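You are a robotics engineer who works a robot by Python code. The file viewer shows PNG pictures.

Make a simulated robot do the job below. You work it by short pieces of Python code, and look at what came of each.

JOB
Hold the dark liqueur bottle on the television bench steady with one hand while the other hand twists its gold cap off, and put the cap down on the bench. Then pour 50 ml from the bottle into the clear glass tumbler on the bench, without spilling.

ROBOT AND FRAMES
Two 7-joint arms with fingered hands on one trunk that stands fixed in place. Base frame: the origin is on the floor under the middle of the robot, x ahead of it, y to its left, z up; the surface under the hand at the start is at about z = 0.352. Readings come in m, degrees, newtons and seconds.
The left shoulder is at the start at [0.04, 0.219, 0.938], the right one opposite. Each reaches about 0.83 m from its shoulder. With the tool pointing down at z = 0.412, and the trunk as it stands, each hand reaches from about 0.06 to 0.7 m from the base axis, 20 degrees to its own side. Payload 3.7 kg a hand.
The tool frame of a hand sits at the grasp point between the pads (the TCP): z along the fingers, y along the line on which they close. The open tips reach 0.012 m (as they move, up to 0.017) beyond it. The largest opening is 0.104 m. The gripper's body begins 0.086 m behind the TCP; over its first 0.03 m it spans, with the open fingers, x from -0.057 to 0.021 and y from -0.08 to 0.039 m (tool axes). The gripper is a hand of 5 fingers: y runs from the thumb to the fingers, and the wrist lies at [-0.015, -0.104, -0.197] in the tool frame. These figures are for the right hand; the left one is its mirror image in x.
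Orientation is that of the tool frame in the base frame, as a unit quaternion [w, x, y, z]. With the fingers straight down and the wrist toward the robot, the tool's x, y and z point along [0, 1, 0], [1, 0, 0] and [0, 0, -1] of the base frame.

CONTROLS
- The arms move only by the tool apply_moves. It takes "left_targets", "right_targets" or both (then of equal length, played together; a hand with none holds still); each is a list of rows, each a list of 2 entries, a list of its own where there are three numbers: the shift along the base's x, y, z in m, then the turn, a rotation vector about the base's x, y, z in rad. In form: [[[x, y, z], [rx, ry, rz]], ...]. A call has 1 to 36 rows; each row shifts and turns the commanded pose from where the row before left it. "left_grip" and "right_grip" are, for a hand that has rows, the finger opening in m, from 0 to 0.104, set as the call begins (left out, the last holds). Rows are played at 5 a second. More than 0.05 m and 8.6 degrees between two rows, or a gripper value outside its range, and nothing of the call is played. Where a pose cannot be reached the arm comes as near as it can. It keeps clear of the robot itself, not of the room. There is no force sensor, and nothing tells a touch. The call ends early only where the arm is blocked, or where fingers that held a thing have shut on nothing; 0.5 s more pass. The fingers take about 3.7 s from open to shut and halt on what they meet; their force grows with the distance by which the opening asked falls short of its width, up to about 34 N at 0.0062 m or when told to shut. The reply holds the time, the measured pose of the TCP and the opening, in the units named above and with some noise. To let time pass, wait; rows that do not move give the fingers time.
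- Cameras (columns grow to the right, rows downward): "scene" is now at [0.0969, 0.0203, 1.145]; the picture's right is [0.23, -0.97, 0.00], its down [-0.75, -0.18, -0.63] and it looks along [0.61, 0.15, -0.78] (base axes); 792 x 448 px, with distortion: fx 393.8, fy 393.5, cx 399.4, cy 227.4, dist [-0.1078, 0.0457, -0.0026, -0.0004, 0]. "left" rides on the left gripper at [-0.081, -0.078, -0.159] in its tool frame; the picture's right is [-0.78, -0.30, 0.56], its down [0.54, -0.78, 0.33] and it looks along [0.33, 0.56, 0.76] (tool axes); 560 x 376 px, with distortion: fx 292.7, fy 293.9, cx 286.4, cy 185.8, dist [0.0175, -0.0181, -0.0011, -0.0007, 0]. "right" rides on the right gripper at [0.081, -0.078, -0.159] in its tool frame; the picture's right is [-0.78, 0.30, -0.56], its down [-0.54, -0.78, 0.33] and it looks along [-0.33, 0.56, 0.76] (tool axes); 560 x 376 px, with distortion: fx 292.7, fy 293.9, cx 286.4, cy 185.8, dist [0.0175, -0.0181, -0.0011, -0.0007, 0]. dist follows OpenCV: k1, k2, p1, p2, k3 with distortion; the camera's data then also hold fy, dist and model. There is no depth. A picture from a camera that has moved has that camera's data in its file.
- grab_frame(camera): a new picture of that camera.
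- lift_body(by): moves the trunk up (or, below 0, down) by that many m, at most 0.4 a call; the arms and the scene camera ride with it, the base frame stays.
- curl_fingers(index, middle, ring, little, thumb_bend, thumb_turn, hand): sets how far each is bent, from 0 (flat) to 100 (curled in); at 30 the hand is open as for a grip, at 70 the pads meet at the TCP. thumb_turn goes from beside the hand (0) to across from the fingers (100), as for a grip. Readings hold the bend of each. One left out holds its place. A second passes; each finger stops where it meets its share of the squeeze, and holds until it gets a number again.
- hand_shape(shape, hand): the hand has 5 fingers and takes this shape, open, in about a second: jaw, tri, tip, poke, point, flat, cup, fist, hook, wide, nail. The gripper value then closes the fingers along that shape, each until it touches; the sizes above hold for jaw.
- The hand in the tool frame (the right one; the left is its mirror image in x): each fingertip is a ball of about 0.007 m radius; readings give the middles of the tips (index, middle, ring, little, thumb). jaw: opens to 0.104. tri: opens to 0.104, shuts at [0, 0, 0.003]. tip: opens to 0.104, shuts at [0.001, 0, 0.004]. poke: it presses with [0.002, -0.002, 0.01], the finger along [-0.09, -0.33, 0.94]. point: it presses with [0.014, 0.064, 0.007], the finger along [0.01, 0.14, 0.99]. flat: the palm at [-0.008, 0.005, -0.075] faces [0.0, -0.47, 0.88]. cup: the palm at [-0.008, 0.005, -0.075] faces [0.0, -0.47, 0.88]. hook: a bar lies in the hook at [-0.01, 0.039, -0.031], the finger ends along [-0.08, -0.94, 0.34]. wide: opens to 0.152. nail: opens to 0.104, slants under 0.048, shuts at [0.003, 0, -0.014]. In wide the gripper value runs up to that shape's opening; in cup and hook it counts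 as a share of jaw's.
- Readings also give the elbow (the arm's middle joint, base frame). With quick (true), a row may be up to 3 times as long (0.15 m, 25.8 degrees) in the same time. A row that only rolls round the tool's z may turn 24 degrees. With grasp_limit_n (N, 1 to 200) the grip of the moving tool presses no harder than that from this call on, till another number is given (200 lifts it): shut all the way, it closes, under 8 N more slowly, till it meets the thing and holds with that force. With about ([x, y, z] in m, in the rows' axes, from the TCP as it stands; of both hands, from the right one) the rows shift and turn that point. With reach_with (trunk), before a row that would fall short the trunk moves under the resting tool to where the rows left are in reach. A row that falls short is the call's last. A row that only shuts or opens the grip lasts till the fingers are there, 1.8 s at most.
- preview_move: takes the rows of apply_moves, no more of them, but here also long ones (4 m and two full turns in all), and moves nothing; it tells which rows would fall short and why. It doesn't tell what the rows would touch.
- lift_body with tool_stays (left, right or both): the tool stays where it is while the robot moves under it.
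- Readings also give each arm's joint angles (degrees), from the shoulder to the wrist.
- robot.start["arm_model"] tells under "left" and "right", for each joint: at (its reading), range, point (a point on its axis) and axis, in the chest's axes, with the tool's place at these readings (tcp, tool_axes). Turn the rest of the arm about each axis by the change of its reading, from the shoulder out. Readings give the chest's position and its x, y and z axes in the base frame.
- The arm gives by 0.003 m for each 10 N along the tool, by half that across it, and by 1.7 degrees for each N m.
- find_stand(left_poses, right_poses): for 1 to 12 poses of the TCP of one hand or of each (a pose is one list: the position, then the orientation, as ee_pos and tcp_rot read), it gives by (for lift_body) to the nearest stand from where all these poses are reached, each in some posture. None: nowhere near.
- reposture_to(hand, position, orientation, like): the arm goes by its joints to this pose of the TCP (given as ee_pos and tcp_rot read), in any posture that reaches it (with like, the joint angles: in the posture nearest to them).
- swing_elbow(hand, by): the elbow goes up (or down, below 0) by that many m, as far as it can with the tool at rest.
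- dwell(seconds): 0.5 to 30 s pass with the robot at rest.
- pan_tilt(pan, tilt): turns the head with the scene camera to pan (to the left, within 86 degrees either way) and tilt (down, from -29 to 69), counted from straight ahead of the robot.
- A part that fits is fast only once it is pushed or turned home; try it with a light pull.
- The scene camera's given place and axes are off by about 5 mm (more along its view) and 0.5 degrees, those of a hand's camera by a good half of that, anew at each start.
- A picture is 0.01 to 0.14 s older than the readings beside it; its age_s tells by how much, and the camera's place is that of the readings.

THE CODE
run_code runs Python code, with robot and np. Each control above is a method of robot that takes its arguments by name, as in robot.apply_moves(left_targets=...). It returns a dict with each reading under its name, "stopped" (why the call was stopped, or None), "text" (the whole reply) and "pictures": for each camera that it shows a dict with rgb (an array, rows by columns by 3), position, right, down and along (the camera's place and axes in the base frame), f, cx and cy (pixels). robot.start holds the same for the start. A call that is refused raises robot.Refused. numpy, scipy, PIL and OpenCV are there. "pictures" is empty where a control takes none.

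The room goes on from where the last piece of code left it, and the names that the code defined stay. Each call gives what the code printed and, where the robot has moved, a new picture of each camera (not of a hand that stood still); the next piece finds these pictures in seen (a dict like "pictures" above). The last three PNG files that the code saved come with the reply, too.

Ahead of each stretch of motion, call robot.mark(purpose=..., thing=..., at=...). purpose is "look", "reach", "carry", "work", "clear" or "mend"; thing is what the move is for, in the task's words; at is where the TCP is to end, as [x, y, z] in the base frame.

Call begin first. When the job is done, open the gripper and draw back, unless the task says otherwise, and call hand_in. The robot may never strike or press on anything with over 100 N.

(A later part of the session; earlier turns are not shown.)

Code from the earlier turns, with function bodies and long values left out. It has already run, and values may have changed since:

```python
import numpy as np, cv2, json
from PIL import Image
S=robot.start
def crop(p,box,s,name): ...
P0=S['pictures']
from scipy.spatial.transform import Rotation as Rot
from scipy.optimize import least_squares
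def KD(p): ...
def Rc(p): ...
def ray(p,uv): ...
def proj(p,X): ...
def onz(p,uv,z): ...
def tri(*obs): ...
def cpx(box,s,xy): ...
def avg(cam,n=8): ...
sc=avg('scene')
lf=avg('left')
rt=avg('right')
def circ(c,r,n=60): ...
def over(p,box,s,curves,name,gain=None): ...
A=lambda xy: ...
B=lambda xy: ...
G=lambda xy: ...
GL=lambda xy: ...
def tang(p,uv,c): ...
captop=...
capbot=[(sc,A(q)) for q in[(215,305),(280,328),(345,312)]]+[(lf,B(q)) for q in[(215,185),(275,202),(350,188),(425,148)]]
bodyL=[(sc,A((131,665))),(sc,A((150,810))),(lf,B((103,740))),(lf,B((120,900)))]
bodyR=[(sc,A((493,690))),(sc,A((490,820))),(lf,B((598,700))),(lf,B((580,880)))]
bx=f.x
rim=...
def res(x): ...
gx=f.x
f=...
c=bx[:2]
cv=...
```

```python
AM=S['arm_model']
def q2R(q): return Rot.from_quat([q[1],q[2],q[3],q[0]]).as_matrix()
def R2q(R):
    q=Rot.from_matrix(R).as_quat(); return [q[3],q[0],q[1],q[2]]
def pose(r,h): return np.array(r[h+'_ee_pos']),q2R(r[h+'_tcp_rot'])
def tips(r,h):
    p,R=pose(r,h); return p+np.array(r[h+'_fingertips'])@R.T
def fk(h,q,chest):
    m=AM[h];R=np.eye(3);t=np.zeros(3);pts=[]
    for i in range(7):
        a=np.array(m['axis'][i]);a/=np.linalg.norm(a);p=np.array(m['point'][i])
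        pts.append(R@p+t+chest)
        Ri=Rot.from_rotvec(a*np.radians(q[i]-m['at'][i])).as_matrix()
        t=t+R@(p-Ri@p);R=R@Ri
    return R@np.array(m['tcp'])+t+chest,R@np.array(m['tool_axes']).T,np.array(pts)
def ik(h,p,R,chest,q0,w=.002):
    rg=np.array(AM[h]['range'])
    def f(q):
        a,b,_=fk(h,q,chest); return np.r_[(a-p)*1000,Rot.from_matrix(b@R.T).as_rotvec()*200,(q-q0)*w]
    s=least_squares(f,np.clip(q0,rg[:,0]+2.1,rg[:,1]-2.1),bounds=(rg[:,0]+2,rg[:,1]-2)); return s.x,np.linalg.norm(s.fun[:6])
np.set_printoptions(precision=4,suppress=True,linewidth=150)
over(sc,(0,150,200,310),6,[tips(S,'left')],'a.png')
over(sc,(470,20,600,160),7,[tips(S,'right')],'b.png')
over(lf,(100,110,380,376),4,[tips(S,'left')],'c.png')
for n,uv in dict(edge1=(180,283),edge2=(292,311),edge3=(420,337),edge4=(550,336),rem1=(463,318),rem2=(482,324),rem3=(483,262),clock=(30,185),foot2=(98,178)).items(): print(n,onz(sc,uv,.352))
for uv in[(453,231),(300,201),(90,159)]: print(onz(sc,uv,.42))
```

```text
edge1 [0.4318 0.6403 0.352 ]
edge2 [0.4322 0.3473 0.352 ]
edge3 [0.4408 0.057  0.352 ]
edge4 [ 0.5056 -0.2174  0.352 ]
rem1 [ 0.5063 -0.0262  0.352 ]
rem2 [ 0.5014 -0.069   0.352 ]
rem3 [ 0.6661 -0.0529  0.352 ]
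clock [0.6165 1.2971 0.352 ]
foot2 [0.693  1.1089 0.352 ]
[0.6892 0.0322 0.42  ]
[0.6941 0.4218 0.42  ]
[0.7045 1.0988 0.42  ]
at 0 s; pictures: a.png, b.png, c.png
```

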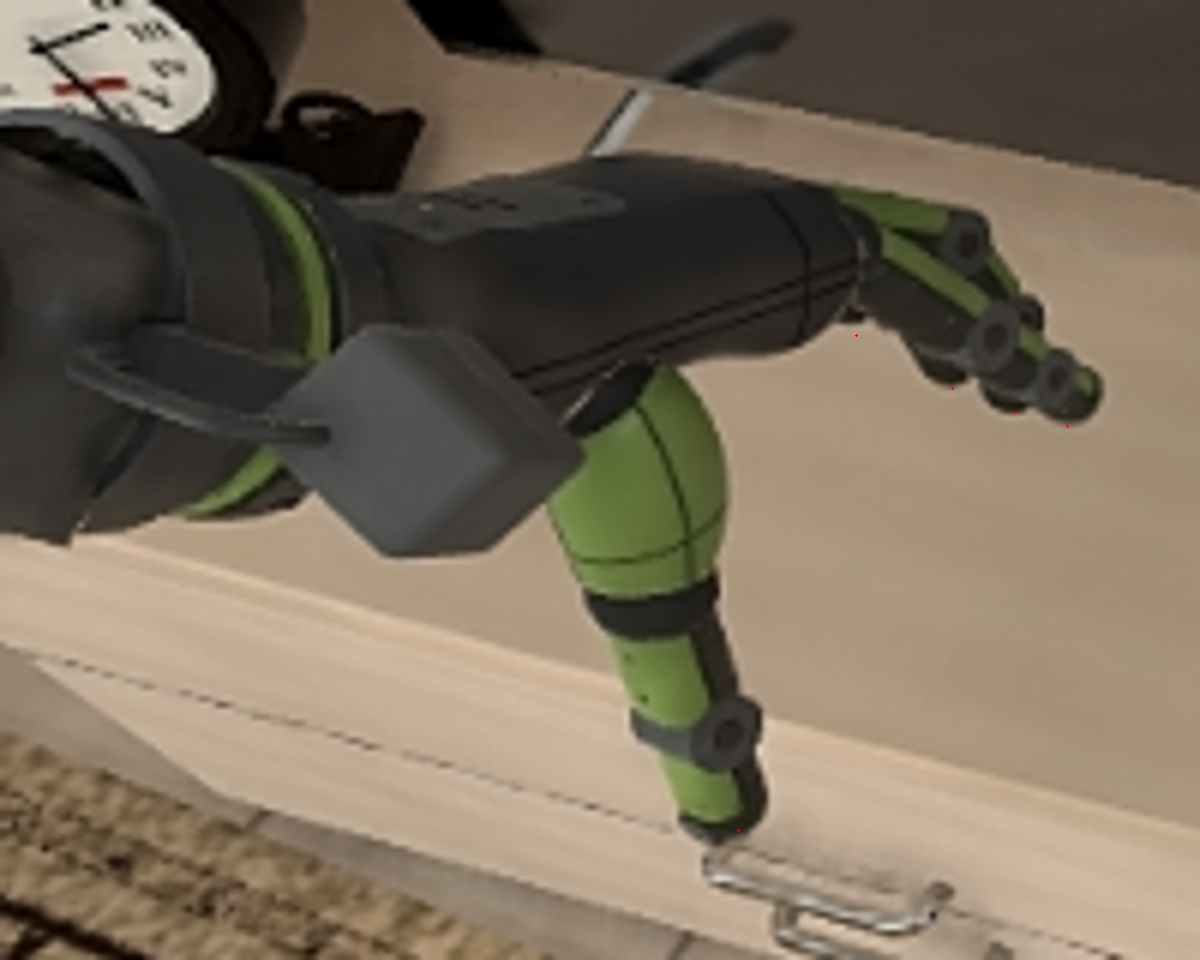

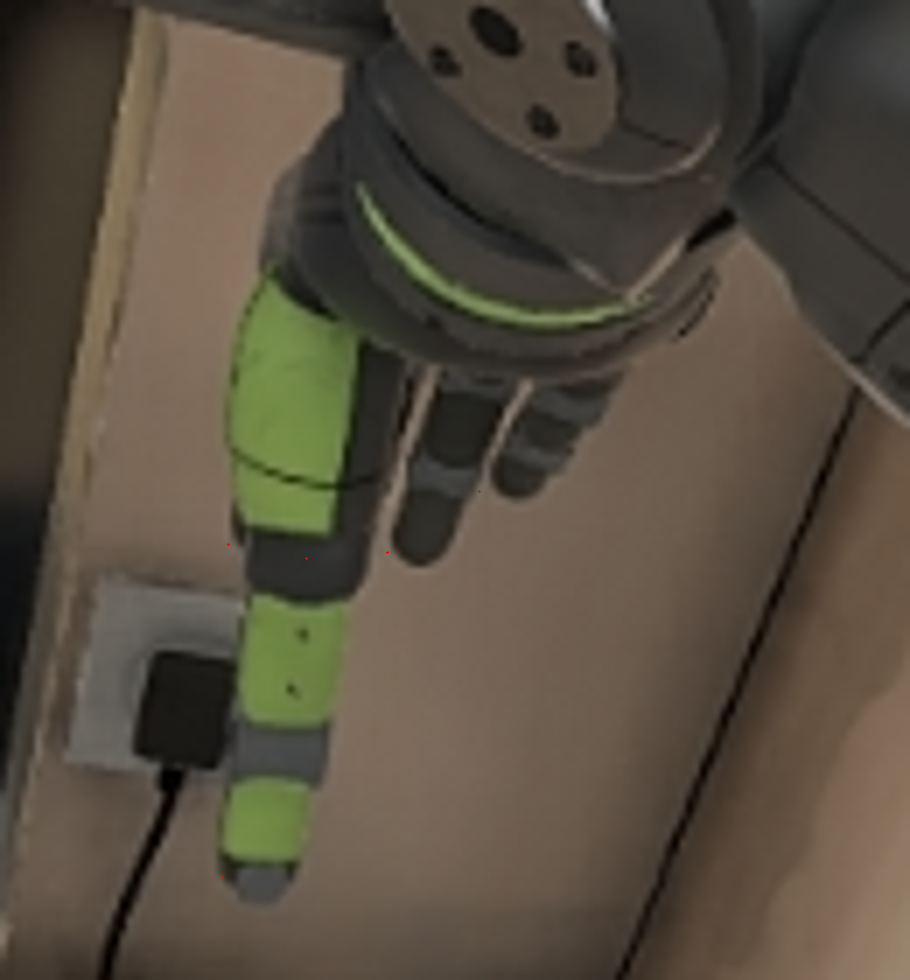

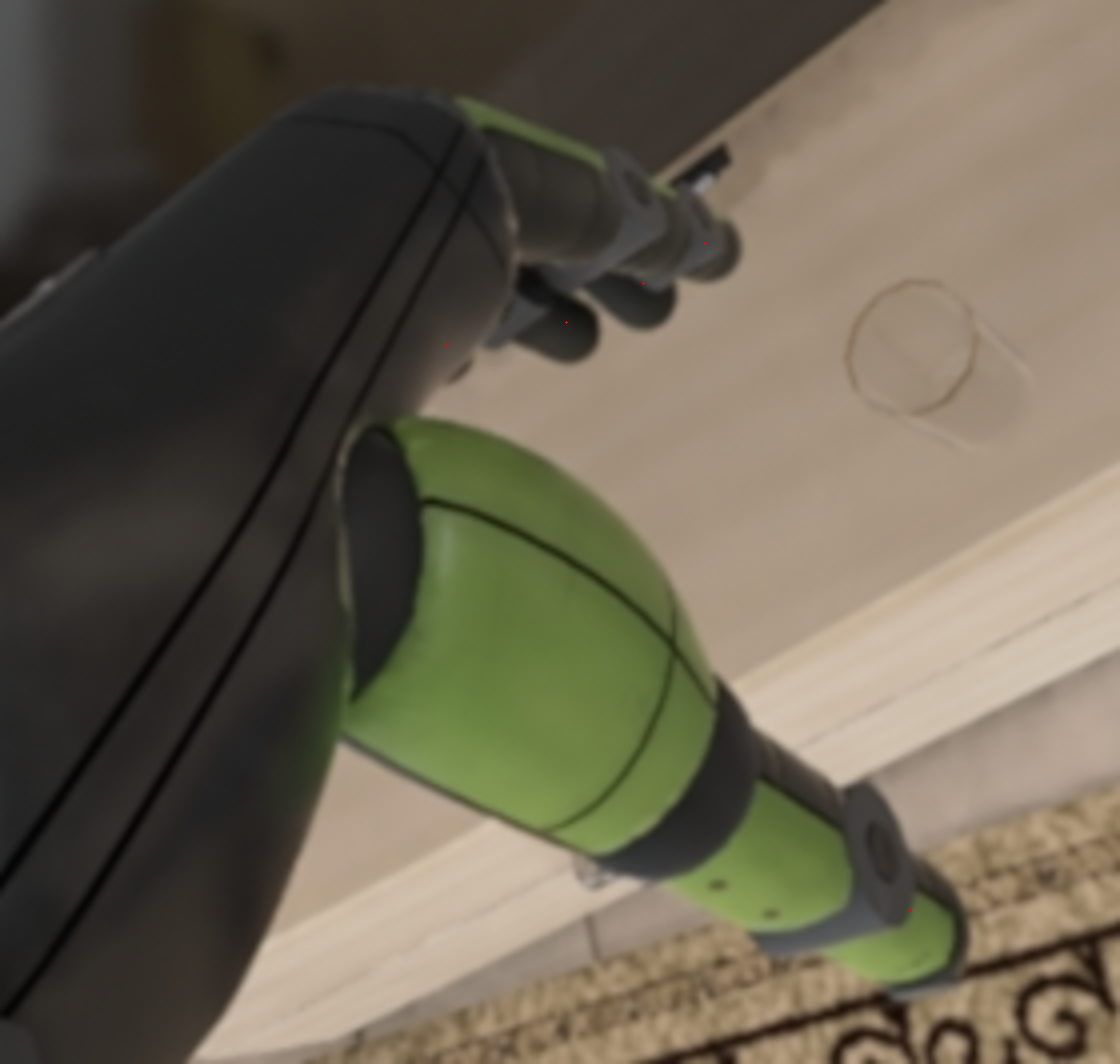

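```python
sc['cam']='scene';lf['cam']='left';rt['cam']='right'
CI={'scene':0,'left':1,'right':2}
def corr(p,cal):
    d=cal[6*CI[p['cam']]:][:6];R=Rc(p);q=dict(p)
    q['position']=np.array(p['position'])+R.T@d[:3]
    R2=Rot.from_rotvec(d[3:]).as_matrix()@R
    q['right'],q['down'],q['along']=R2;return q
sig=np.r_[[.004,.004,.007],[.007]*3,[.0022,.0022,.004],[.004]*3,[.0022,.0022,.004],[.004]*3]
TL,TR=tips(S,'left'),tips(S,'right')
known=[(sc,cpx((470,20),7,(418,538)),TR[2],1),(sc,cpx((470,20),7,(520,472)),TR[3],1),(sc,cpx((470,20),7,(260,860)),TR[4],1.5),
 (sc,cpx((0,150),6,(1068,397)),TL[0],1),(sc,cpx((0,150),6,(1010,385)),TL[1],1),(sc,cpx((0,150),6,(945,358)),TL[2],1),(sc,cpx((0,150),6,(735,803)),TL[4],1.5),
 (lf,cpx((100,110),4,(566,329)),TL[2],1.5),(lf,cpx((100,110),4,(642,296)),TL[1],1.5)]
pairs=[[(sc,cpx((180,150),3,(698,383))),(rt,cpx((0,150),4,(306,446)))],[(sc,cpx((180,150),3,(914,344))),(rt,cpx((0,150),4,(727,468)))],[(sc,cpx((180,150),3,(818,242))),(rt,cpx((0,150),4,(624,283)))],
 [(sc,cpx((180,150),3,(224,149))),(lf,cpx((100,110),4,(706,182)))],[(sc,cpx((180,150),3,(1010,427))),(rt,cpx((0,150),4,(811,654)))]]
circles=[('cap',captop,'ztop','rcap'),('cap',capbot,'zbot','rcap'),('g',rim,'zrim','rrim')]
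tangs=[('cap',bodyL,bodyR,'rbody')]
bodyL.append((rt,cpx((0,150),4,(96,580))));bodyL.pop()
V0=dict(capx=.493,capy=.165,ztop=.6,zbot=.573,rcap=.016,rbody=.037,gx=.488,gy=.467,zrim=.435,rrim=.032)
def bundle(verbose=True):
    names=list(V0)
    def res(x):
        cal=x[:18];v=dict(zip(names,x[18:]));r=list(cal/sig);cache={}
        def C(p):
            if id(p) not in cache: cache[id(p)]=corr(p,cal)
            return cache[id(p)]
        for p,uv,X,s in known: r+=list((proj(C(p),X)[0]-uv)/s)
        for ob in pairs:
            X,_=tri(*[(C(p),uv) for p,uv in ob])
            for p,uv in ob: r+=list((proj(C(p),X)[0]-uv)/.6)
        for n,ob,z,rr in circles:
            c=np.array([v[n+'x'],v[n+'y']])
            for p,uv in ob:
                X=onz(C(p),uv,v[z]);r.append((np.linalg.norm(X[:2]-c)-v[rr])*p['f']/np.linalg.norm(X-p['position'])*abs(ray(C(p),uv)[1][2])**.5/.7)
        for n,L,Rr,rr in tangs:
            c=np.array([v[n+'x'],v[n+'y']])
            for ob,sg in((L,1),(Rr,-1)):
                for p,uv in ob:
                    d,z=tang(C(p),uv,c);r.append((d-sg*v[rr])*p['f']/np.linalg.norm([*c,z]-p['position'])/.7)
        return np.array(r)
    f=least_squares(res,np.r_[np.zeros(18),list(V0.values())],x_scale=.003,diff_step=None)
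    sd=np.sqrt(np.diag(np.linalg.inv(f.jac.T@f.jac)))
    if verbose:
        print(f.x[:18].reshape(3,6),'rms',np.sqrt(np.mean(f.fun**2)),'max',abs(f.fun).max())
        for n,a,b in zip(names,f.x[18:],sd[18:]): print(n,round(a,4),round(b,4),end='; ')
        print()
    return f.x[:18],dict(zip(names,f.x[18:]))
CAL,V=bundle()
for ob in pairs: print(tri(*[(corr(p,CAL),uv) for p,uv in ob]))
def Rz(a): return Rot.from_euler('z',a,degrees=True).as_matrix()
RD=np.array([[0,1,0],[1,0,0],[0,0,-1.]]).T
RL0=np.array([[0,0,-1],[0,1,0],[1,0,0.]]).T   # left side grip, tool z along +x
c=np.array([V['capx'],V['capy']])
for dz in(-.08,-.12,-.16):
    ch=np.array(S['chest position'])+[0,0,dz];print('dz',dz)
    for ph in(-80,-65,-50,-35):
        R=Rz(ph)@RL0;p=np.r_[c,.435]+R[:,2]*.028
        q,e=ik('left',p,R,ch,np.array([10,20,0,70,0,0,0.]));print(' L',ph,q.round(0),round(e,1),fk('left',q,ch)[2][[3,5]].round(2).tolist())
    for yaw in(-60,-40,-20,0,40,80,100,120,140):
        q,e=ik('right',np.r_[c,.59],Rz(yaw)@RD,ch,np.array(AM['right']['at']));print(' R',yaw,q.round(0),round(e,1))
```

```text
[[-0.0043  0.0019  0.0064  0.0027 -0.0015  0.0094]
 [ 0.0001 -0.0015  0.0002 -0.0008 -0.      0.0005]
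 [ 0.0005 -0.0001 -0.0002 -0.     -0.0008  0.0002]] rms 0.3789133375541308 max 1.3365162710147824
capx 0.489 0.0032; capy 0.1655 0.0012; ztop 0.6022 0.0042; zbot 0.577 0.0044; rcap 0.0153 0.0004; rbody 0.0371 0.0006; gx 0.4905 0.0037; gy 0.4674 0.0033; zrim 0.4344 0.0064; rrim 0.032 0.0005; 
(array([0.5832, 0.107 , 0.3452]), [array([0.1, 0. ]), array([-0.1, -0. ])])
(array([ 0.6465, -0.0526,  0.3665]), [array([ 0.1, -0. ]), array([-0.1, -0. ])])
(array([0.6855, 0.0373, 0.4204]), [array([-0.1, -0. ]), array([0.1, 0.1])])
(array([0.6721, 0.5447, 0.4058]), [array([0., 0.]), array([-0., -0.])])
(array([ 0.587 , -0.1312,  0.369 ]), [array([-0.2,  0. ]), array([0.2, 0. ])])
dz -0.08
 L -80 [ 11.  -5.  31.  60.  88. -70. -24.] 0.0 [[0.12, 0.2, 0.55], [0.36, 0.31, 0.42]]
 L -65 [  8.  30. -41.  70.  26.  30.  96.] 0.0 [[0.1, 0.37, 0.58], [0.32, 0.27, 0.42]]
 L -50 [ -1.  18. -26.  75.  34.  24.  75.] 0.0 [[0.05, 0.31, 0.55], [0.3, 0.23, 0.42]]
 L -35 [ -6.   2. -11.  76.  35.  24.  58.] 0.0 [[0.03, 0.23, 0.54], [0.29, 0.18, 0.42]]
 R -60 [  80.  -21.  -90.   57.   54. -107.  133.] 37.7
 R -40 [  79.  -21.  -90.   59.   46. -103.  116.] 15.6
 R -20 [  70.  -19.  -79.   65.   27. -102.   94.] 0.0
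 R 0 [ 69. -12. -79.  75.  29. -92.  79.] 0.0
 R 40 [ 69.  -1. -76.  81.  43. -70.  39.] 0.0
 R 80 [ 65.  -3. -64.  67.  68. -68. -20.] 0.0
 R 100 [ 65. -10. -56.  53.  74. -78. -50.] 0.0
 R 120 [ 71. -20. -48.  30.  76. -88. -79.] 0.0
 R 140 [  83.  -21.  -90.   21.  121.  -87. -100.] 18.1
dz -0.12
 L -80 [  7.  -3.  24.  72.  90. -66. -14.] 0.0 [[0.1, 0.21, 0.51], [0.36, 0.31, 0.42]]
 L -65 [  7.  34. -40.  81.  34.  24.  90.] 0.0 [[0.09, 0.39, 0.55], [0.32, 0.27, 0.42]]
 L -50 [ -4.  19. -22.  85.  41.  17.  67.] 0.0 [[0.04, 0.32, 0.52], [0.3, 0.23, 0.42]]
 L -35 [-9.  0. -8. 86. 39. 16. 51.] 0.0 [[0.01, 0.22, 0.5], [0.29, 0.18, 0.42]]
 R -60 [  86.  -21.  -90.   57.   60. -108.  133.] 36.8
 R -40 [  85.  -21.  -90.   60.   52. -104.  116.] 14.8
 R -20 [  74.  -19.  -76.   66.   30. -105.   92.] 0.0
 R 0 [ 73. -12. -76.  76.  32. -96.  78.] 0.0
 R 40 [ 72.  -2. -74.  82.  46. -74.  39.] 0.0
 R 80 [ 68.  -4. -62.  69.  69. -72. -18.] 0.0
 R 100 [ 69. -10. -54.  55.  75. -81. -47.] 0.0
 R 120 [ 74. -19. -47.  33.  77. -91. -75.] 0.0
 R 140 [ 87. -21. -90.  21. 124. -90. -98.] 16.2
dz -0.16
 L -80 [  4.  -1.  18.  82.  91. -61.  -5.] 0.0 [[0.08, 0.22, 0.46], [0.36, 0.31, 0.42]]
 L -65 [  5.  37. -37.  90.  41.  17.  83.] 0.0 [[0.08, 0.4, 0.52], [0.32, 0.27, 0.42]]
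 L -50 [ -7.  17. -16.  95.  47.   8.  58.] 0.0 [[0.02, 0.31, 0.47], [0.3, 0.23, 0.42]]
 L -35 [-11.  -5.  -3.  96.  41.   7.  44.] 0.0 [[0.0, 0.19, 0.46], [0.29, 0.18, 0.42]]
 R -60 [  92.  -21.  -90.   58.   65. -110.  132.] 36.8
 R -40 [  92.  -21.  -90.   60.   59. -105.  116.] 14.7
 R -20 [  78.  -20.  -73.   66.   33. -108.   91.] 0.0
 R 0 [ 77. -13. -74.  76.  36. -99.  77.] 0.0
 R 40 [ 76.  -2. -71.  82.  49. -78.  38.] 0.0
 R 80 [ 72.  -4. -59.  69.  70. -76. -17.] 0.0
 R 100 [ 72. -10. -52.  55.  76. -84. -44.] 0.0
 R 120 [ 78. -19. -46.  34.  78. -94. -72.] 0.0
 R 140 [ 91. -21. -90.  21. 127. -92. -96.] 15.9
at 0 s; pictures: none, as the robot has not moved
```

```python
from scipy.spatial.transform import Slerp
ch=np.array(S['chest position'])+[0,0,-.10]
g=np.array([V['gx'],V['gy']])
def pourR(psi,th,off=0):
    # psi: azimuth the neck tilts toward; off: hand axis turned off the tilt axis
    R0=Rz(psi+90-37+off)@RL0; ax=np.array([-np.sin(np.radians(psi)),np.cos(np.radians(psi)),0])
    return Rot.from_rotvec(ax*np.radians(th)).as_matrix()@R0
mouth_t=np.array([-.165,0,-.028])
for psi in(-40,-60,-80):
  for off in(0,-20):
    q=np.array([0,20,-26,75,34,24,75.])
    for th,z in((0,.64),(50,.57),(88,.46),(100,.46)):
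        R=pourR(psi,th,off);m=np.r_[g,z]
        if th<60: m[:2]-=np.array([np.cos(np.radians(psi)),np.sin(np.radians(psi))])*(.16-.165*np.sin(np.radians(th)))
        p=m-R@mouth_t;q,e=ik('left',p,R,ch,q);print(psi,off,th,p,q.round(0),round(e,1),fk('left',q,ch)[2][[3,5]].round(2).tolist())
def ease(n):
    t=np.arange(1,n+1)/n; return .5*t+.5*(3*t**2-2*t**3)
def line(a,b,n,ctrl=None,e=None):
    sl=Slerp([0,1],Rot.from_matrix([a[1],b[1]]));out=[]
    for s in (ease(n) if e is None else e):
        s=min(s,1)
        p=a[0]*(1-s)+b[0]*s if ctrl is None else a[0]*(1-s)**2+2*s*(1-s)*np.array(ctrl)+b[0]*s*s
        out.append((p,sl(s).as_matrix()))
    return out
def rows(a,path):
    out=[]
    for b in path:
        out.append([(b[0]-a[0]).tolist(),Rot.from_matrix(b[1]@a[1].T).as_rotvec().tolist()]);a=b
    return out
def mx(rw): return max(np.linalg.norm(r[0]) for r in rw),max(np.degrees(np.linalg.norm(r[1])) for r in rw)
RG=Rz(-55)@RL0
Lpre=(np.r_[c,.437]-RG[:,2]*.065,RG); Rpre=(np.r_[c,.65],Rz(-15)@RD)
up=np.array([0,0,.1])
a=pose(S,'left');a=(a[0]-up,a[1]);b=pose(S,'right');b=(b[0]-up,b[1])
lr=rows(a,line(a,Lpre,18,ctrl=[.36,.35,.46]));rr=rows(b,line(b,Rpre,18,ctrl=[.51,.13,.71]))
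print(mx(lr),mx(rr))
print(robot.preview_move(left_targets=lr,right_targets=rr)['text'])
```

```text
-40 0 0 [0.3952 0.5765 0.475 ] [-6. -1. 44. 87. 36. 10. 58.] 0.0 [[0.02, 0.23, 0.52], [0.23, 0.43, 0.46]]
-40 0 50 [0.3906 0.5804 0.451 ] [-4. -3. 49. 89. 11.  6. 30.] 0.0 [[0.03, 0.22, 0.52], [0.22, 0.43, 0.47]]
-40 0 88 [0.379  0.5901 0.4374] [-2. -5. 51. 90. -8.  6.  9.] 0.0 [[0.04, 0.21, 0.52], [0.22, 0.43, 0.47]]
-40 0 100 [0.3782 0.5908 0.4721] [ -3.  -6.  49.  97. -14.  -2.   3.] 0.0 [[0.04, 0.2, 0.52], [0.23, 0.43, 0.51]]
-40 -20 0 [0.3957 0.5668 0.475 ] [-23.  25.  23.  82.  47.  19.  76.] 0.0 [[-0.05, 0.36, 0.57], [0.19, 0.49, 0.46]]
-40 -20 50 [0.3893 0.5722 0.446 ] [-18.  14.  37.  96.   9. -15.  55.] 0.0 [[-0.04, 0.31, 0.54], [0.2, 0.48, 0.52]]
-40 -20 88 [0.3746 0.5845 0.4308] [-13.  11.  34. 100. -19. -31.  41.] 0.0 [[-0.01, 0.29, 0.53], [0.23, 0.45, 0.54]]
-40 -20 100 [0.3727 0.5861 0.4655] [-13.  13.  31. 106. -24. -42.  34.] 0.0 [[-0.01, 0.3, 0.54], [0.25, 0.43, 0.58]]
-60 0 0 [0.4383 0.6025 0.475 ] [-14.  32.  17.  71.  49.  21.  79.] 0.0 [[-0.01, 0.39, 0.58], [0.23, 0.52, 0.46]]
-60 0 50 [0.4353 0.6077 0.451 ] [-13.  28.  25.  72.  27.  16.  44.] 0.0 [[-0.0, 0.37, 0.56], [0.23, 0.53, 0.47]]
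-60 0 88 [0.4277 0.6208 0.4374] [-11.  24.  30.  74.   9.  14.  20.] 0.0 [[0.0, 0.36, 0.56], [0.23, 0.52, 0.47]]
-60 0 100 [0.4272 0.6218 0.4721] [-13.  24.  32.  83.   4.   6.  13.] 0.0 [[-0.01, 0.36, 0.56], [0.23, 0.52, 0.51]]
-60 -20 0 [0.4354 0.5932 0.475 ] [-12.  54. -12.  57.  44.  42. 109.] 0.0 [[0.02, 0.47, 0.65], [0.21, 0.59, 0.46]]
-60 -20 50 [0.4313 0.6005 0.446 ] [-23.  48.  13.  75.  20.   8.  75.] 0.0 [[-0.02, 0.46, 0.64], [0.22, 0.57, 0.52]]
-60 -20 88 [0.4217 0.6171 0.4308] [-20.  42.  18.  84.  -6. -14.  57.] 0.0 [[-0.02, 0.43, 0.61], [0.24, 0.54, 0.54]]
-60 -20 100 [0.4204 0.6193 0.4655] [-22.  45.  18.  92. -10. -25.  53.] 0.0 [[-0.03, 0.45, 0.63], [0.25, 0.52, 0.58]]
-80 0 0 [0.4877 0.6122 0.475 ] [  7.  52. -24.  40.  37.  43. 118.] 0.0 [[0.08, 0.47, 0.64], [0.26, 0.61, 0.46]]
-80 0 50 [0.4866 0.6182 0.451 ] [  5.  51. -15.  42.  28.  41.  72.] 0.0 [[0.08, 0.46, 0.64], [0.26, 0.61, 0.47]]
-80 0 88 [0.484  0.6331 0.4374] [ 2. 49. -7. 44. 20. 38. 37.] 0.0 [[0.07, 0.46, 0.63], [0.26, 0.61, 0.47]]
-80 0 100 [0.4838 0.6342 0.4721] [-6. 50.  2. 58. 18. 29. 25.] 0.0 [[0.04, 0.47, 0.64], [0.27, 0.6, 0.51]]
-80 -20 0 [0.4818 0.6045 0.475 ] [ 27.  47. -24.   8.  -3.  69. 142.] 17.2 [[0.16, 0.45, 0.65], [0.26, 0.66, 0.48]]
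-80 -20 50 [0.4804 0.6127 0.446 ] [ 10.  56. -15.  37. -11.  42. 107.] 0.0 [[0.09, 0.48, 0.66], [0.27, 0.66, 0.52]]
-80 -20 88 [0.477  0.6316 0.4308] [ -3.  55.  -2.  58. -24.  16.  82.] 0.0 [[0.05, 0.48, 0.66], [0.28, 0.62, 0.54]]
-80 -20 100 [0.4766 0.6341 0.4655] [-11.  60.   0.  71. -27.   4.  80.] 0.0 [[0.03, 0.5, 0.68], [0.29, 0.6, 0.58]]
(np.float64(0.021787826597549246), np.float64(6.587213092654438)) (np.float64(0.016895208397331295), np.float64(1.0448244089181582))
every row is in reach
left fingertips at the last pose, as now bent (base frame): [[0.501, 0.249, 0.541], [0.502, 0.249, 0.524], [0.501, 0.253, 0.508], [0.488, 0.267, 0.493], [0.404, 0.183, 0.536]]
right fingertips at the last pose, as now bent (base frame): [[0.546, 0.156, 0.746], [0.543, 0.139, 0.745], [0.538, 0.122, 0.749], [0.532, 0.108, 0.768], [0.431, 0.18, 0.747]]
at 0 s; pictures: scene
```

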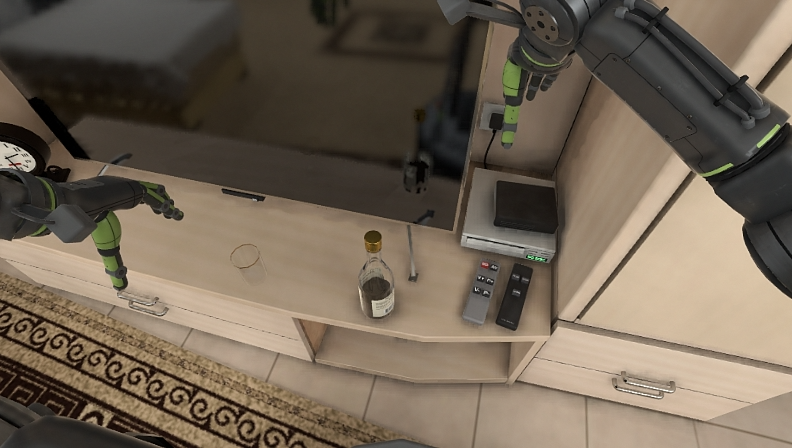

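```python
robot.mark(purpose="reach",thing="dark liqueur bottle",at=[0.505,0.143,0.437])
r=robot.lift_body(by=-.10);print(r['text'])
_avg=avg
def avg(cam,n=6):
    p=_avg(cam,n);p['cam']=cam;return p
sc1,lf1,rt1=avg('scene'),avg('left'),avg('right')
a=pose(r,'left');b=pose(r,'right')
lr=rows(a,line(a,Lpre,18,ctrl=[.36,.35,.46]));rr=rows(b,line(b,Rpre,18,ctrl=[.51,.13,.71]))
print(robot.preview_move(left_targets=lr,right_targets=rr)['text'])
```

```text
t: 1.8
left_ee_pos: [0.3063, 0.4177, 0.6275]
left_tcp_rot: [0.001, 0.707, 0.707, 0.0]
left_finger_gap: 0.1036
left_shape: jaw
left_bend: [30.0, 30.0, 30.0, 30.0, 30.0, 97.0]
left_fingertips: [[-0.0052, 0.0582, 0.0032], [0.0105, 0.0592, 0.0033], [0.0281, 0.0602, 0.0003], [0.0426, 0.0569, -0.0186], [-0.0001, -0.0591, 0.0019]]
left_joint angles: [-21.8, 45.9, 49.0, 135.6, 63.0, -93.6, 8.4]
left_elbow: [-0.027, 0.4556, 0.6355]
right_ee_pos: [0.5889, -0.0157, 0.7137]
right_tcp_rot: [0.0, 0.707, 0.708, -0.002]
right_finger_gap: 0.1037
right_shape: jaw
right_bend: [30.0, 30.0, 30.0, 30.0, 30.0, 97.0]
right_fingertips: [[0.0063, 0.0579, 0.0025], [-0.0109, 0.059, 0.0039], [-0.0277, 0.0594, -0.0001], [-0.0427, 0.0563, -0.0192], [0.0002, -0.0594, 0.0019]]
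right_joint angles: [81.8, 12.7, -64.4, 81.9, 44.8, -93.8, 57.3]
right_elbow: [0.3526, -0.2699, 0.8025]
trunk travel left (down, up): [-0.074, 0.397]
chest position: [-0.0002, 0.0014, 0.8425]
chest axes: [[1.0, 0.0, -0.0002], [0.0, 1.0, -0.0016], [0.0002, 0.0016, 1.0]]
head pan, tilt: [13.6, 50.8]
every row is in reach
left fingertips at the last pose, as now bent (base frame): [[0.502, 0.249, 0.442], [0.503, 0.249, 0.425], [0.502, 0.253, 0.408], [0.489, 0.267, 0.393], [0.405, 0.183, 0.436]]
right fingertips at the last pose, as now bent (base frame): [[0.546, 0.156, 0.646], [0.543, 0.139, 0.645], [0.538, 0.123, 0.649], [0.533, 0.109, 0.668], [0.432, 0.18, 0.647]]
at 2 s; pictures: scene, right, left
```

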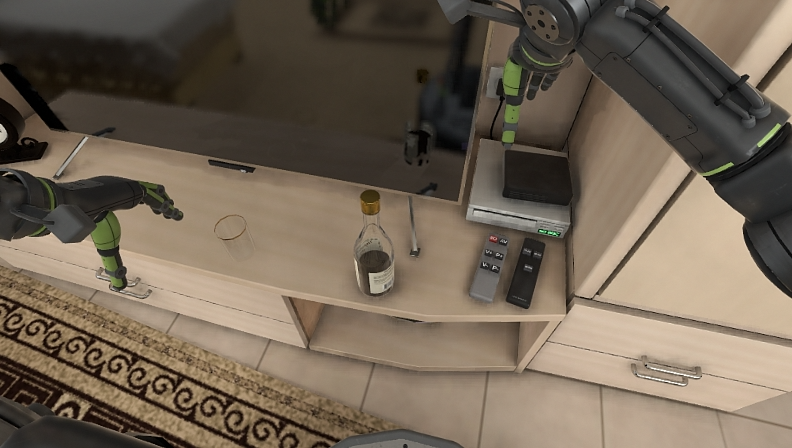

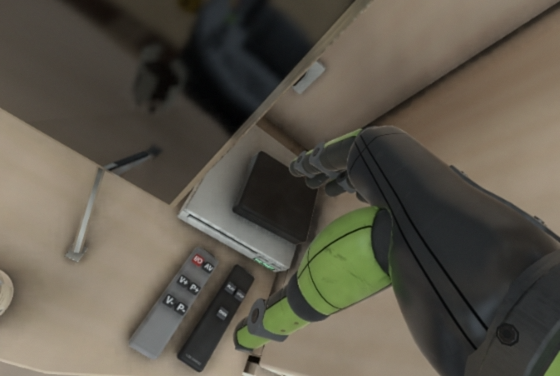

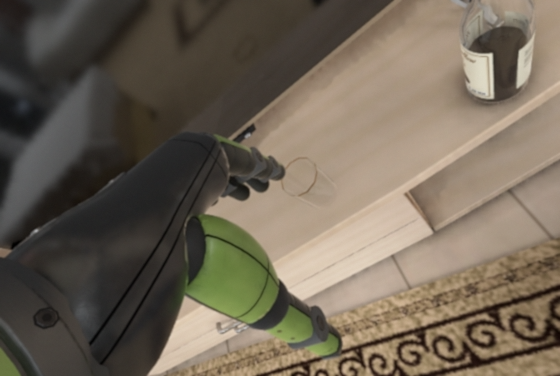

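```python
def hull(h,ap=.074):
    P=np.array([[x,y,z] for x in(-.058,.024) for y,z in((ap,.011),(ap,-.05),(.03,-.11),(-.08,-.11),(-.14,-.18),(-.07,-.23))]+[[0,-.068,.011]])
    if h=='left': P[:,0]*=-1
    return P
for p,R in line(a,Lpre,18,ctrl=[.36,.35,.46])[5::2]:
    W=p+hull('left')@R.T;print(p,W[:,2].min().round(3),np.linalg.norm(W[:,:2]-c,axis=1).min().round(3),np.linalg.norm(W[:,:2]-g,axis=1).min().round(3))
def show(r,hs=('left','right')):
    print('t',r['t'],'stopped',r['stopped'])
    for h in hs: print(h,r[h+'_ee_pos'],r[h+'_tcp_rot'],'gap',r[h+'_finger_gap'],'bend',r[h+'_bend'],'\n  tips',r[h+'_fingertips'],'\n  q',r[h+'_joint angles'],'elbow',r[h+'_elbow'])
robot.mark(purpose="reach",thing="dark liqueur bottle and its gold cap",at=Lpre[0].tolist())
r=robot.apply_moves(left_targets=lr,right_targets=rr,left_grip=.104,right_grip=.052);show(r)
sc2,lf2,rt2=avg('scene'),avg('left'),avg('right')
```

```text
[0.3415 0.372  0.5409] 0.513 0.205 0.088
[0.3596 0.3476 0.51  ] 0.475 0.184 0.084
[0.3798 0.32   0.4836] 0.441 0.161 0.083
[0.4007 0.2909 0.4633] 0.415 0.138 0.095
[0.4209 0.2625 0.4494] 0.396 0.118 0.117
[0.4386 0.2375 0.4411] 0.385 0.102 0.143
[0.4517 0.2187 0.437 ] 0.379 0.087 0.161
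t 6.6 stopped None
left [0.453, 0.2188, 0.4339] [0.626, 0.327, 0.628, -0.326] gap 0.1037 bend [30.0, 30.0, 30.0, 30.0, 30.0, 97.0] 
  tips [[-0.0052, 0.0582, 0.0032], [0.0105, 0.0592, 0.0033], [0.0281, 0.0602, 0.0003], [0.0426, 0.0569, -0.0186], [-0.0001, -0.0591, 0.0019]] 
  q [-11.8, 2.1, 16.2, 83.3, 118.5, -38.7, -28.7] elbow [-0.0079, 0.2358, 0.5224]
right [0.4885, 0.1654, 0.6493] [0.0, 0.793, 0.609, 0.001] gap 0.0526 bend [50.0, 50.0, 50.0, 50.0, 50.0, 100.0] 
  tips [[0.0061, 0.0333, 0.0038], [-0.0107, 0.0336, 0.0036], [-0.0269, 0.0334, -0.0001], [-0.0413, 0.035, -0.0122], [0.0, -0.0345, 0.003]] 
  q [91.9, -15.8, -91.1, 69.6, 55.7, -95.3, 98.9] elbow [0.3386, -0.1101, 0.8451]
at 7 s; pictures: scene, right, left
```

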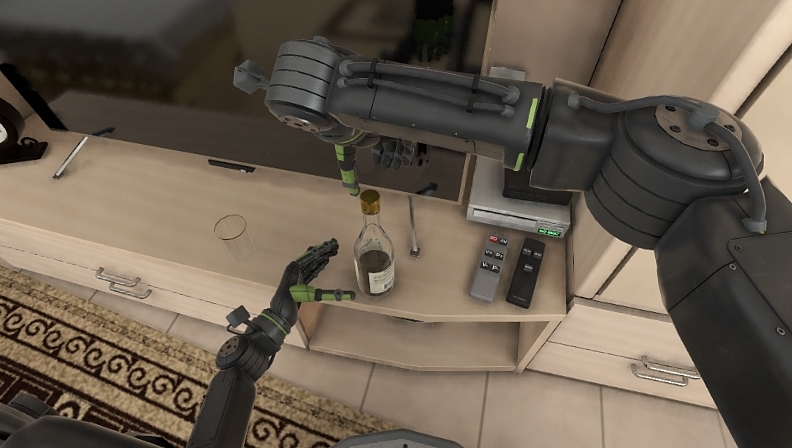

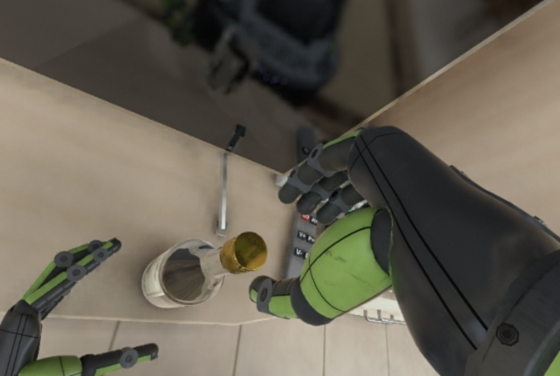

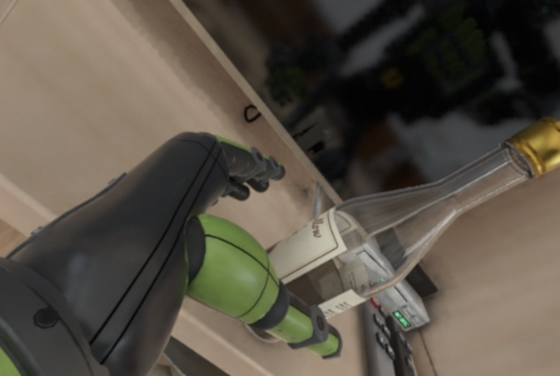

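```python
cv=[circ([*c,V['ztop']],V['rcap']),circ([*c,V['zbot']],V['rcap']),circ([*c,.352],V['rbody']),circ([*c,.44],V['rbody'])]
over(corr(rt2,CAL),(90,215,290,376),6,cv+[tips(r,'left'),tips(r,'right')],'a.png')
over(corr(lf2,CAL),(240,100,560,360),4,cv,'b.png')
over(corr(sc2,CAL),(290,180,410,310),8,cv+[tips(r,'left'),tips(r,'right')],'c.png')
r2=r
```

```text
at 7 s; pictures: a.png, b.png, c.png
```

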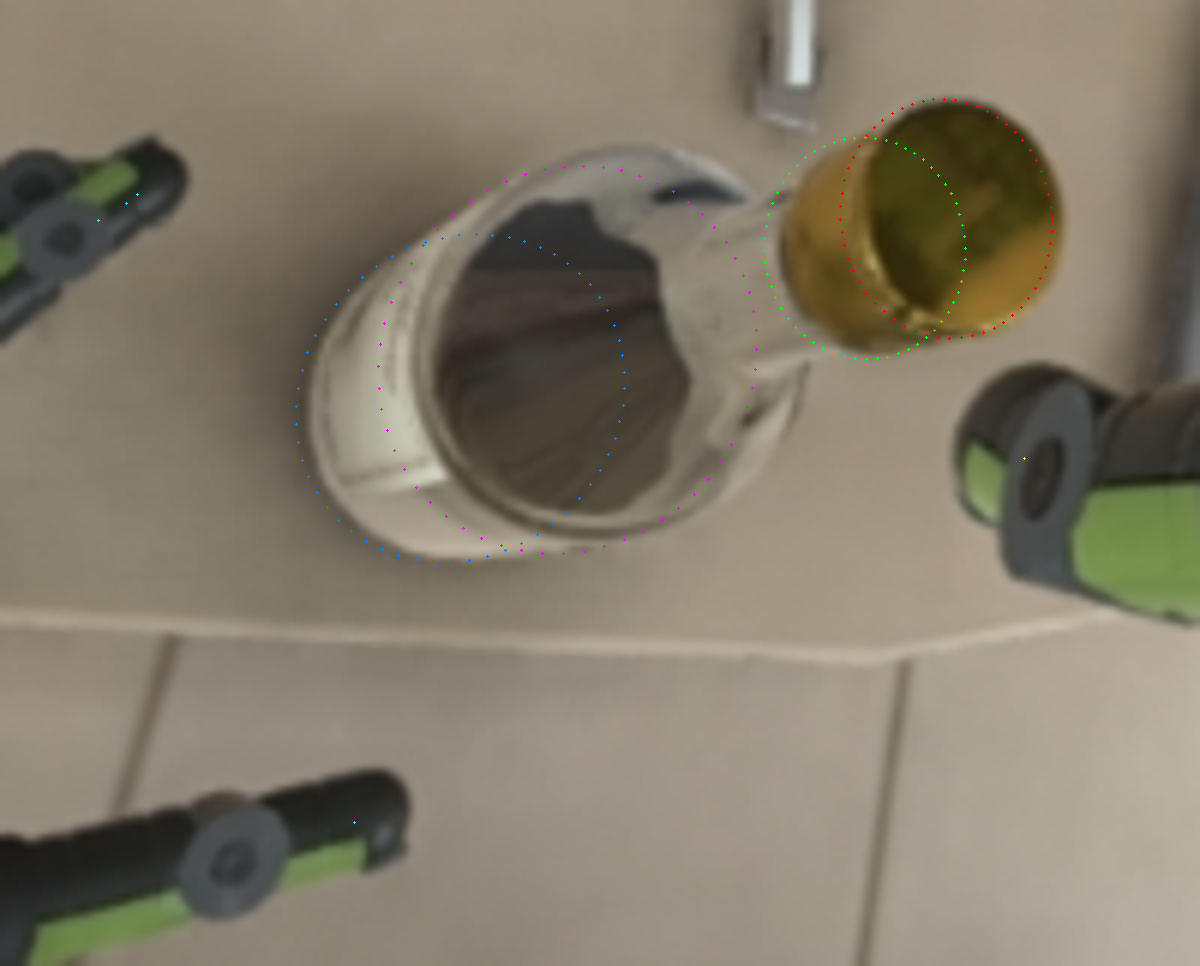

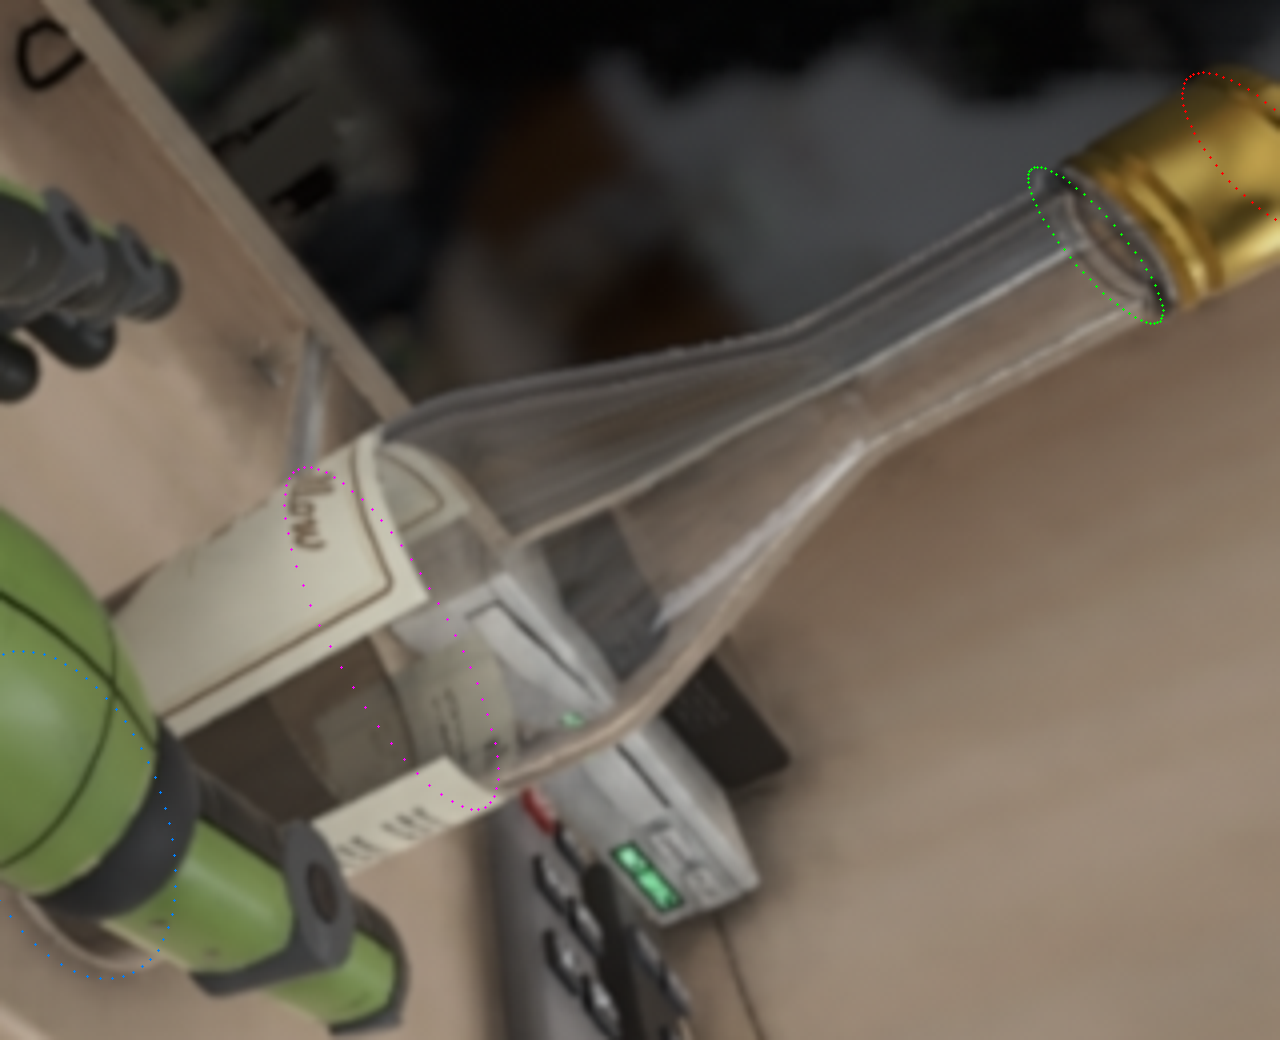

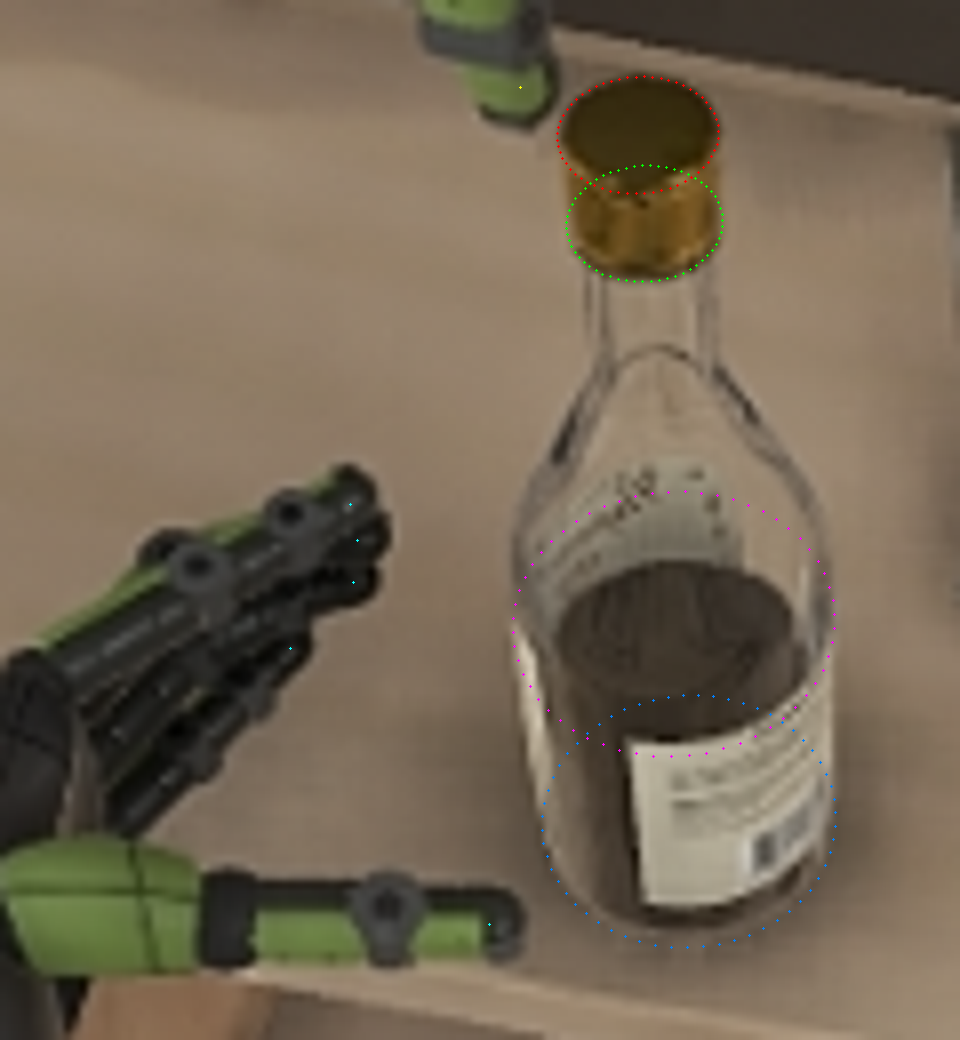

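```python
A2=lambda xy:(rt2,cpx((90,215),6,xy));B2=lambda xy:(lf2,cpx((240,100),4,xy));C2=lambda xy:(sc2,cpx((290,180),8,xy))
captop+=[A2(q) for q in[(950,98),(1020,125),(1063,210),(1045,290),(975,337),(905,315),(860,220),(880,135)]]+[B2((1225,66))]+[C2(q) for q in[(560,133),(640,74),(720,125),(640,187)]]
capbot+=[A2(q) for q in[(800,180),(780,250),(810,322),(870,352)]]+[B2(q) for q in[(1066,164),(1130,208),(1168,265),(1180,306)]]+[C2(q) for q in[(590,262),(645,280),(700,260)]]
bodyL+=[C2((513,620)),C2((530,760)),B2((360,436)),B2((200,545)),A2((470,207))]
bodyR+=[C2((832,660)),C2((831,790)),B2((490,806)),B2((380,860)),A2((520,556))]
TL=tips(r2,'left');known+=[(*C2((350,493)),TL[0],1.5),(*C2((492,917)),TL[4],1.5),(*A2((368,810)),TL[4],2),(*A2((148,180)),TL[0],2)]
CAL,V=bundle();c=np.array([V['capx'],V['capy']])
p=corr(lf2,CAL)
for side in([(360,436),(410,405),(460,388),(560,369),(680,348),(780,325),(850,289),(950,236),(1030,188)],[(490,806),(580,762),(640,725),(690,675),(750,595),(820,513),(880,456),(960,408),(1050,364),(1140,318)]):
    print([np.round(tang(p,B2(q)[1],c),4).tolist() for q in side])
def oncyl(p,uv,c,rad,far=False):
    o,d=ray(p,uv);w=o[:2]-c;A_=d[:2]@d[:2];B_=w@d[:2];C_=w@w-rad**2;t=(-B_+(1 if far else -1)*np.sqrt(B_*B_-A_*C_))/A_;return o+t*d
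print('level',oncyl(p,B2((295,745))[1],c,.033),oncyl(p,B2((398,700))[1],c,.033,True),oncyl(corr(sc2,CAL),C2((675,561))[1],c,.033,True))
print('bottom',oncyl(corr(sc2,CAL),C2((690,926))[1],c,.033),oncyl(corr(sc2,CAL),C2((690,942))[1],c,.037),oncyl(corr(rt2,CAL),A2((308,420))[1],c,.037))
```

```text
[[-0.0054  0.0028  0.0067  0.0014 -0.0023  0.0088]
 [-0.0002 -0.0008 -0.0015 -0.0038 -0.0007  0.0001]
 [ 0.0001  0.0012 -0.0023  0.0007 -0.0008 -0.0001]] rms 0.4553498688326469 max 1.8389419077754083
capx 0.4868 0.0009; capy 0.1653 0.0005; ztop 0.6052 0.001; zbot 0.5802 0.0009; rcap 0.0151 0.0002; rbody 0.0365 0.0003; gx 0.4893 0.0025; gy 0.4659 0.002; zrim 0.4376 0.0043; rrim 0.0319 0.0004; 
[[0.0371, 0.4558], [0.0371, 0.4679], [0.0347, 0.478], [0.0279, 0.4959], [0.02, 0.5158], [0.0146, 0.5319], [0.0139, 0.5445], [0.0133, 0.5618], [0.0136, 0.5754]]
[[-0.0362, 0.4416], [-0.036, 0.4609], [-0.0347, 0.4738], [-0.0309, 0.486], [-0.0235, 0.5021], [-0.0166, 0.5195], [-0.0129, 0.5327], [-0.012, 0.5471], [-0.0124, 0.5617], [-0.0126, 0.5759]]
level [0.4559 0.1771 0.4234] [0.5033 0.1368 0.4228] [0.5183 0.1751 0.4208]
bottom [0.4552 0.1557 0.3599] [0.4513 0.1546 0.3591] [0.4745 0.2002 0.3613]
at 7 s; pictures: none, as the robot has not moved
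```

```python
pL,RL=pose(r2,'left');p=corr(sc2,CAL)
for n,q,dz in[('thenar',(120,838),0),('thenar2',(200,870),0),('th3',(300,882),0),('th4',(490,888),0),('knuckle',(70,700),.003),('palm',(62,800),0),('prox',(150,650),.005),('pip',(232,600),.005),('dip',(320,545),.005),('tip',(370,515),.005)]:
    t=(onz(p,C2(q)[1],pL[2]+dz)-pL)@RL;print(n,t,'clear',np.hypot(t[1],t[2]+.028)-.0365)
```

```text
thenar [ 0.0002 -0.0094 -0.0693] clear 0.005837037214619603
thenar2 [ 0.0002 -0.0236 -0.0545] clear -0.0010684063862045415
th3 [ 0.0001 -0.0342 -0.0345] clear -0.001700672455367376
th4 [-0.     -0.0502  0.0042] clear 0.023178248069542717
knuckle [-0.0028  0.0285 -0.0718] clear 0.015819759666601207
palm [ 0.0003  0.0049 -0.0794] clear 0.015108597426302557
prox [-0.0048  0.0342 -0.0515] clear 0.005001327842863668
pip [-0.0049  0.0413 -0.0303] clear 0.004908494314721332
dip [-0.005   0.0495 -0.007 ] clear 0.01729943037026424
tip [-0.005   0.0539  0.0064] clear 0.027453273305360244
at 7 s; pictures: none, as the robot has not moved
```

```python
Lg=(np.r_[c,.447]+RG[:,2]*.011-RG[:,1]*.001,RG)
robot.mark(purpose="reach",thing="dark liqueur bottle",at=Lg[0].tolist())
a=pose(r,'left')
r=robot.apply_moves(left_targets=rows(a,line(a,Lg,8)));show(r,['left']);print(Lg[0])
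Z=[[[0,0,0],[0,0,0]]]
if r['stopped'] is None and np.linalg.norm(pose(r,'left')[0]-Lg[0])<.004:
    r=robot.apply_moves(left_targets=Z*2,left_grip=0.0);show(r,['left']);print(r['text'][-400:])
sc3,lf3,rt3=avg('scene'),avg('left'),avg('right');r3=r
cv=[circ([*c,V['ztop']],V['rcap']),circ([*c,V['zbot']],V['rcap']),circ([*c,.357],V['rbody']),circ([*c,.468],V['rbody'])]
over(corr(rt3,CAL),(90,195,310,356),5,cv+[tips(r,'left'),tips(r,'right')],'a.png')
over(corr(sc3,CAL),(300,180,420,320),7,cv+[tips(r,'left'),tips(r,'right')],'c.png')
```

```text
t 8.5 stopped None
left [0.4913, 0.1555, 0.4484] [0.626, 0.327, 0.628, -0.327] gap 0.1037 bend [30.0, 30.0, 30.0, 30.0, 30.0, 97.0] 
  tips [[-0.0052, 0.0582, 0.0032], [0.0105, 0.0592, 0.0033], [0.0281, 0.0602, 0.0003], [0.0426, 0.0569, -0.0186], [-0.0001, -0.0591, 0.0019]] 
  q [-7.7, -0.6, 7.7, 83.7, 117.0, -29.1, -29.8] elbow [0.0206, 0.2166, 0.5197]
[0.4922 0.1557 0.447 ]
t 10.9 stopped None
left [0.4914, 0.1559, 0.4487] [0.627, 0.328, 0.628, -0.325] gap 0.0539 bend [47.0, 47.0, 47.0, 46.0, 55.0, 99.0] 
  tips [[-0.0051, 0.0371, 0.0041], [0.0117, 0.0363, 0.0044], [0.0261, 0.0385, -0.0005], [0.0431, 0.0395, -0.0117], [-0.0014, -0.0357, 0.003]] 
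  q [-7.7, -0.6, 7.8, 83.6, 117.1, -29.3, -30.2] elbow [0.0184, 0.2194, 0.5189]
.035, -0.0122], [0.0, -0.0345, 0.003]]
right_joint angles: [91.9, -15.8, -91.1, 69.7, 55.6, -95.3, 98.9]
right_elbow: [0.3409, -0.1108, 0.8469]
left joints allow a turn about the tool's z of: [80.0, -10.0]
trunk travel left (down, up): [-0.074, 0.397]
chest position: [-0.0001, 0.0012, 0.8421]
chest axes: [[1.0, 0.0, -0.0003], [0.0, 1.0, -0.0013], [0.0003, 0.0013, 1.0]]
head pan, tilt: [13.6, 50.8]
at 11 s; pictures: scene, left, a.png, c.png
```

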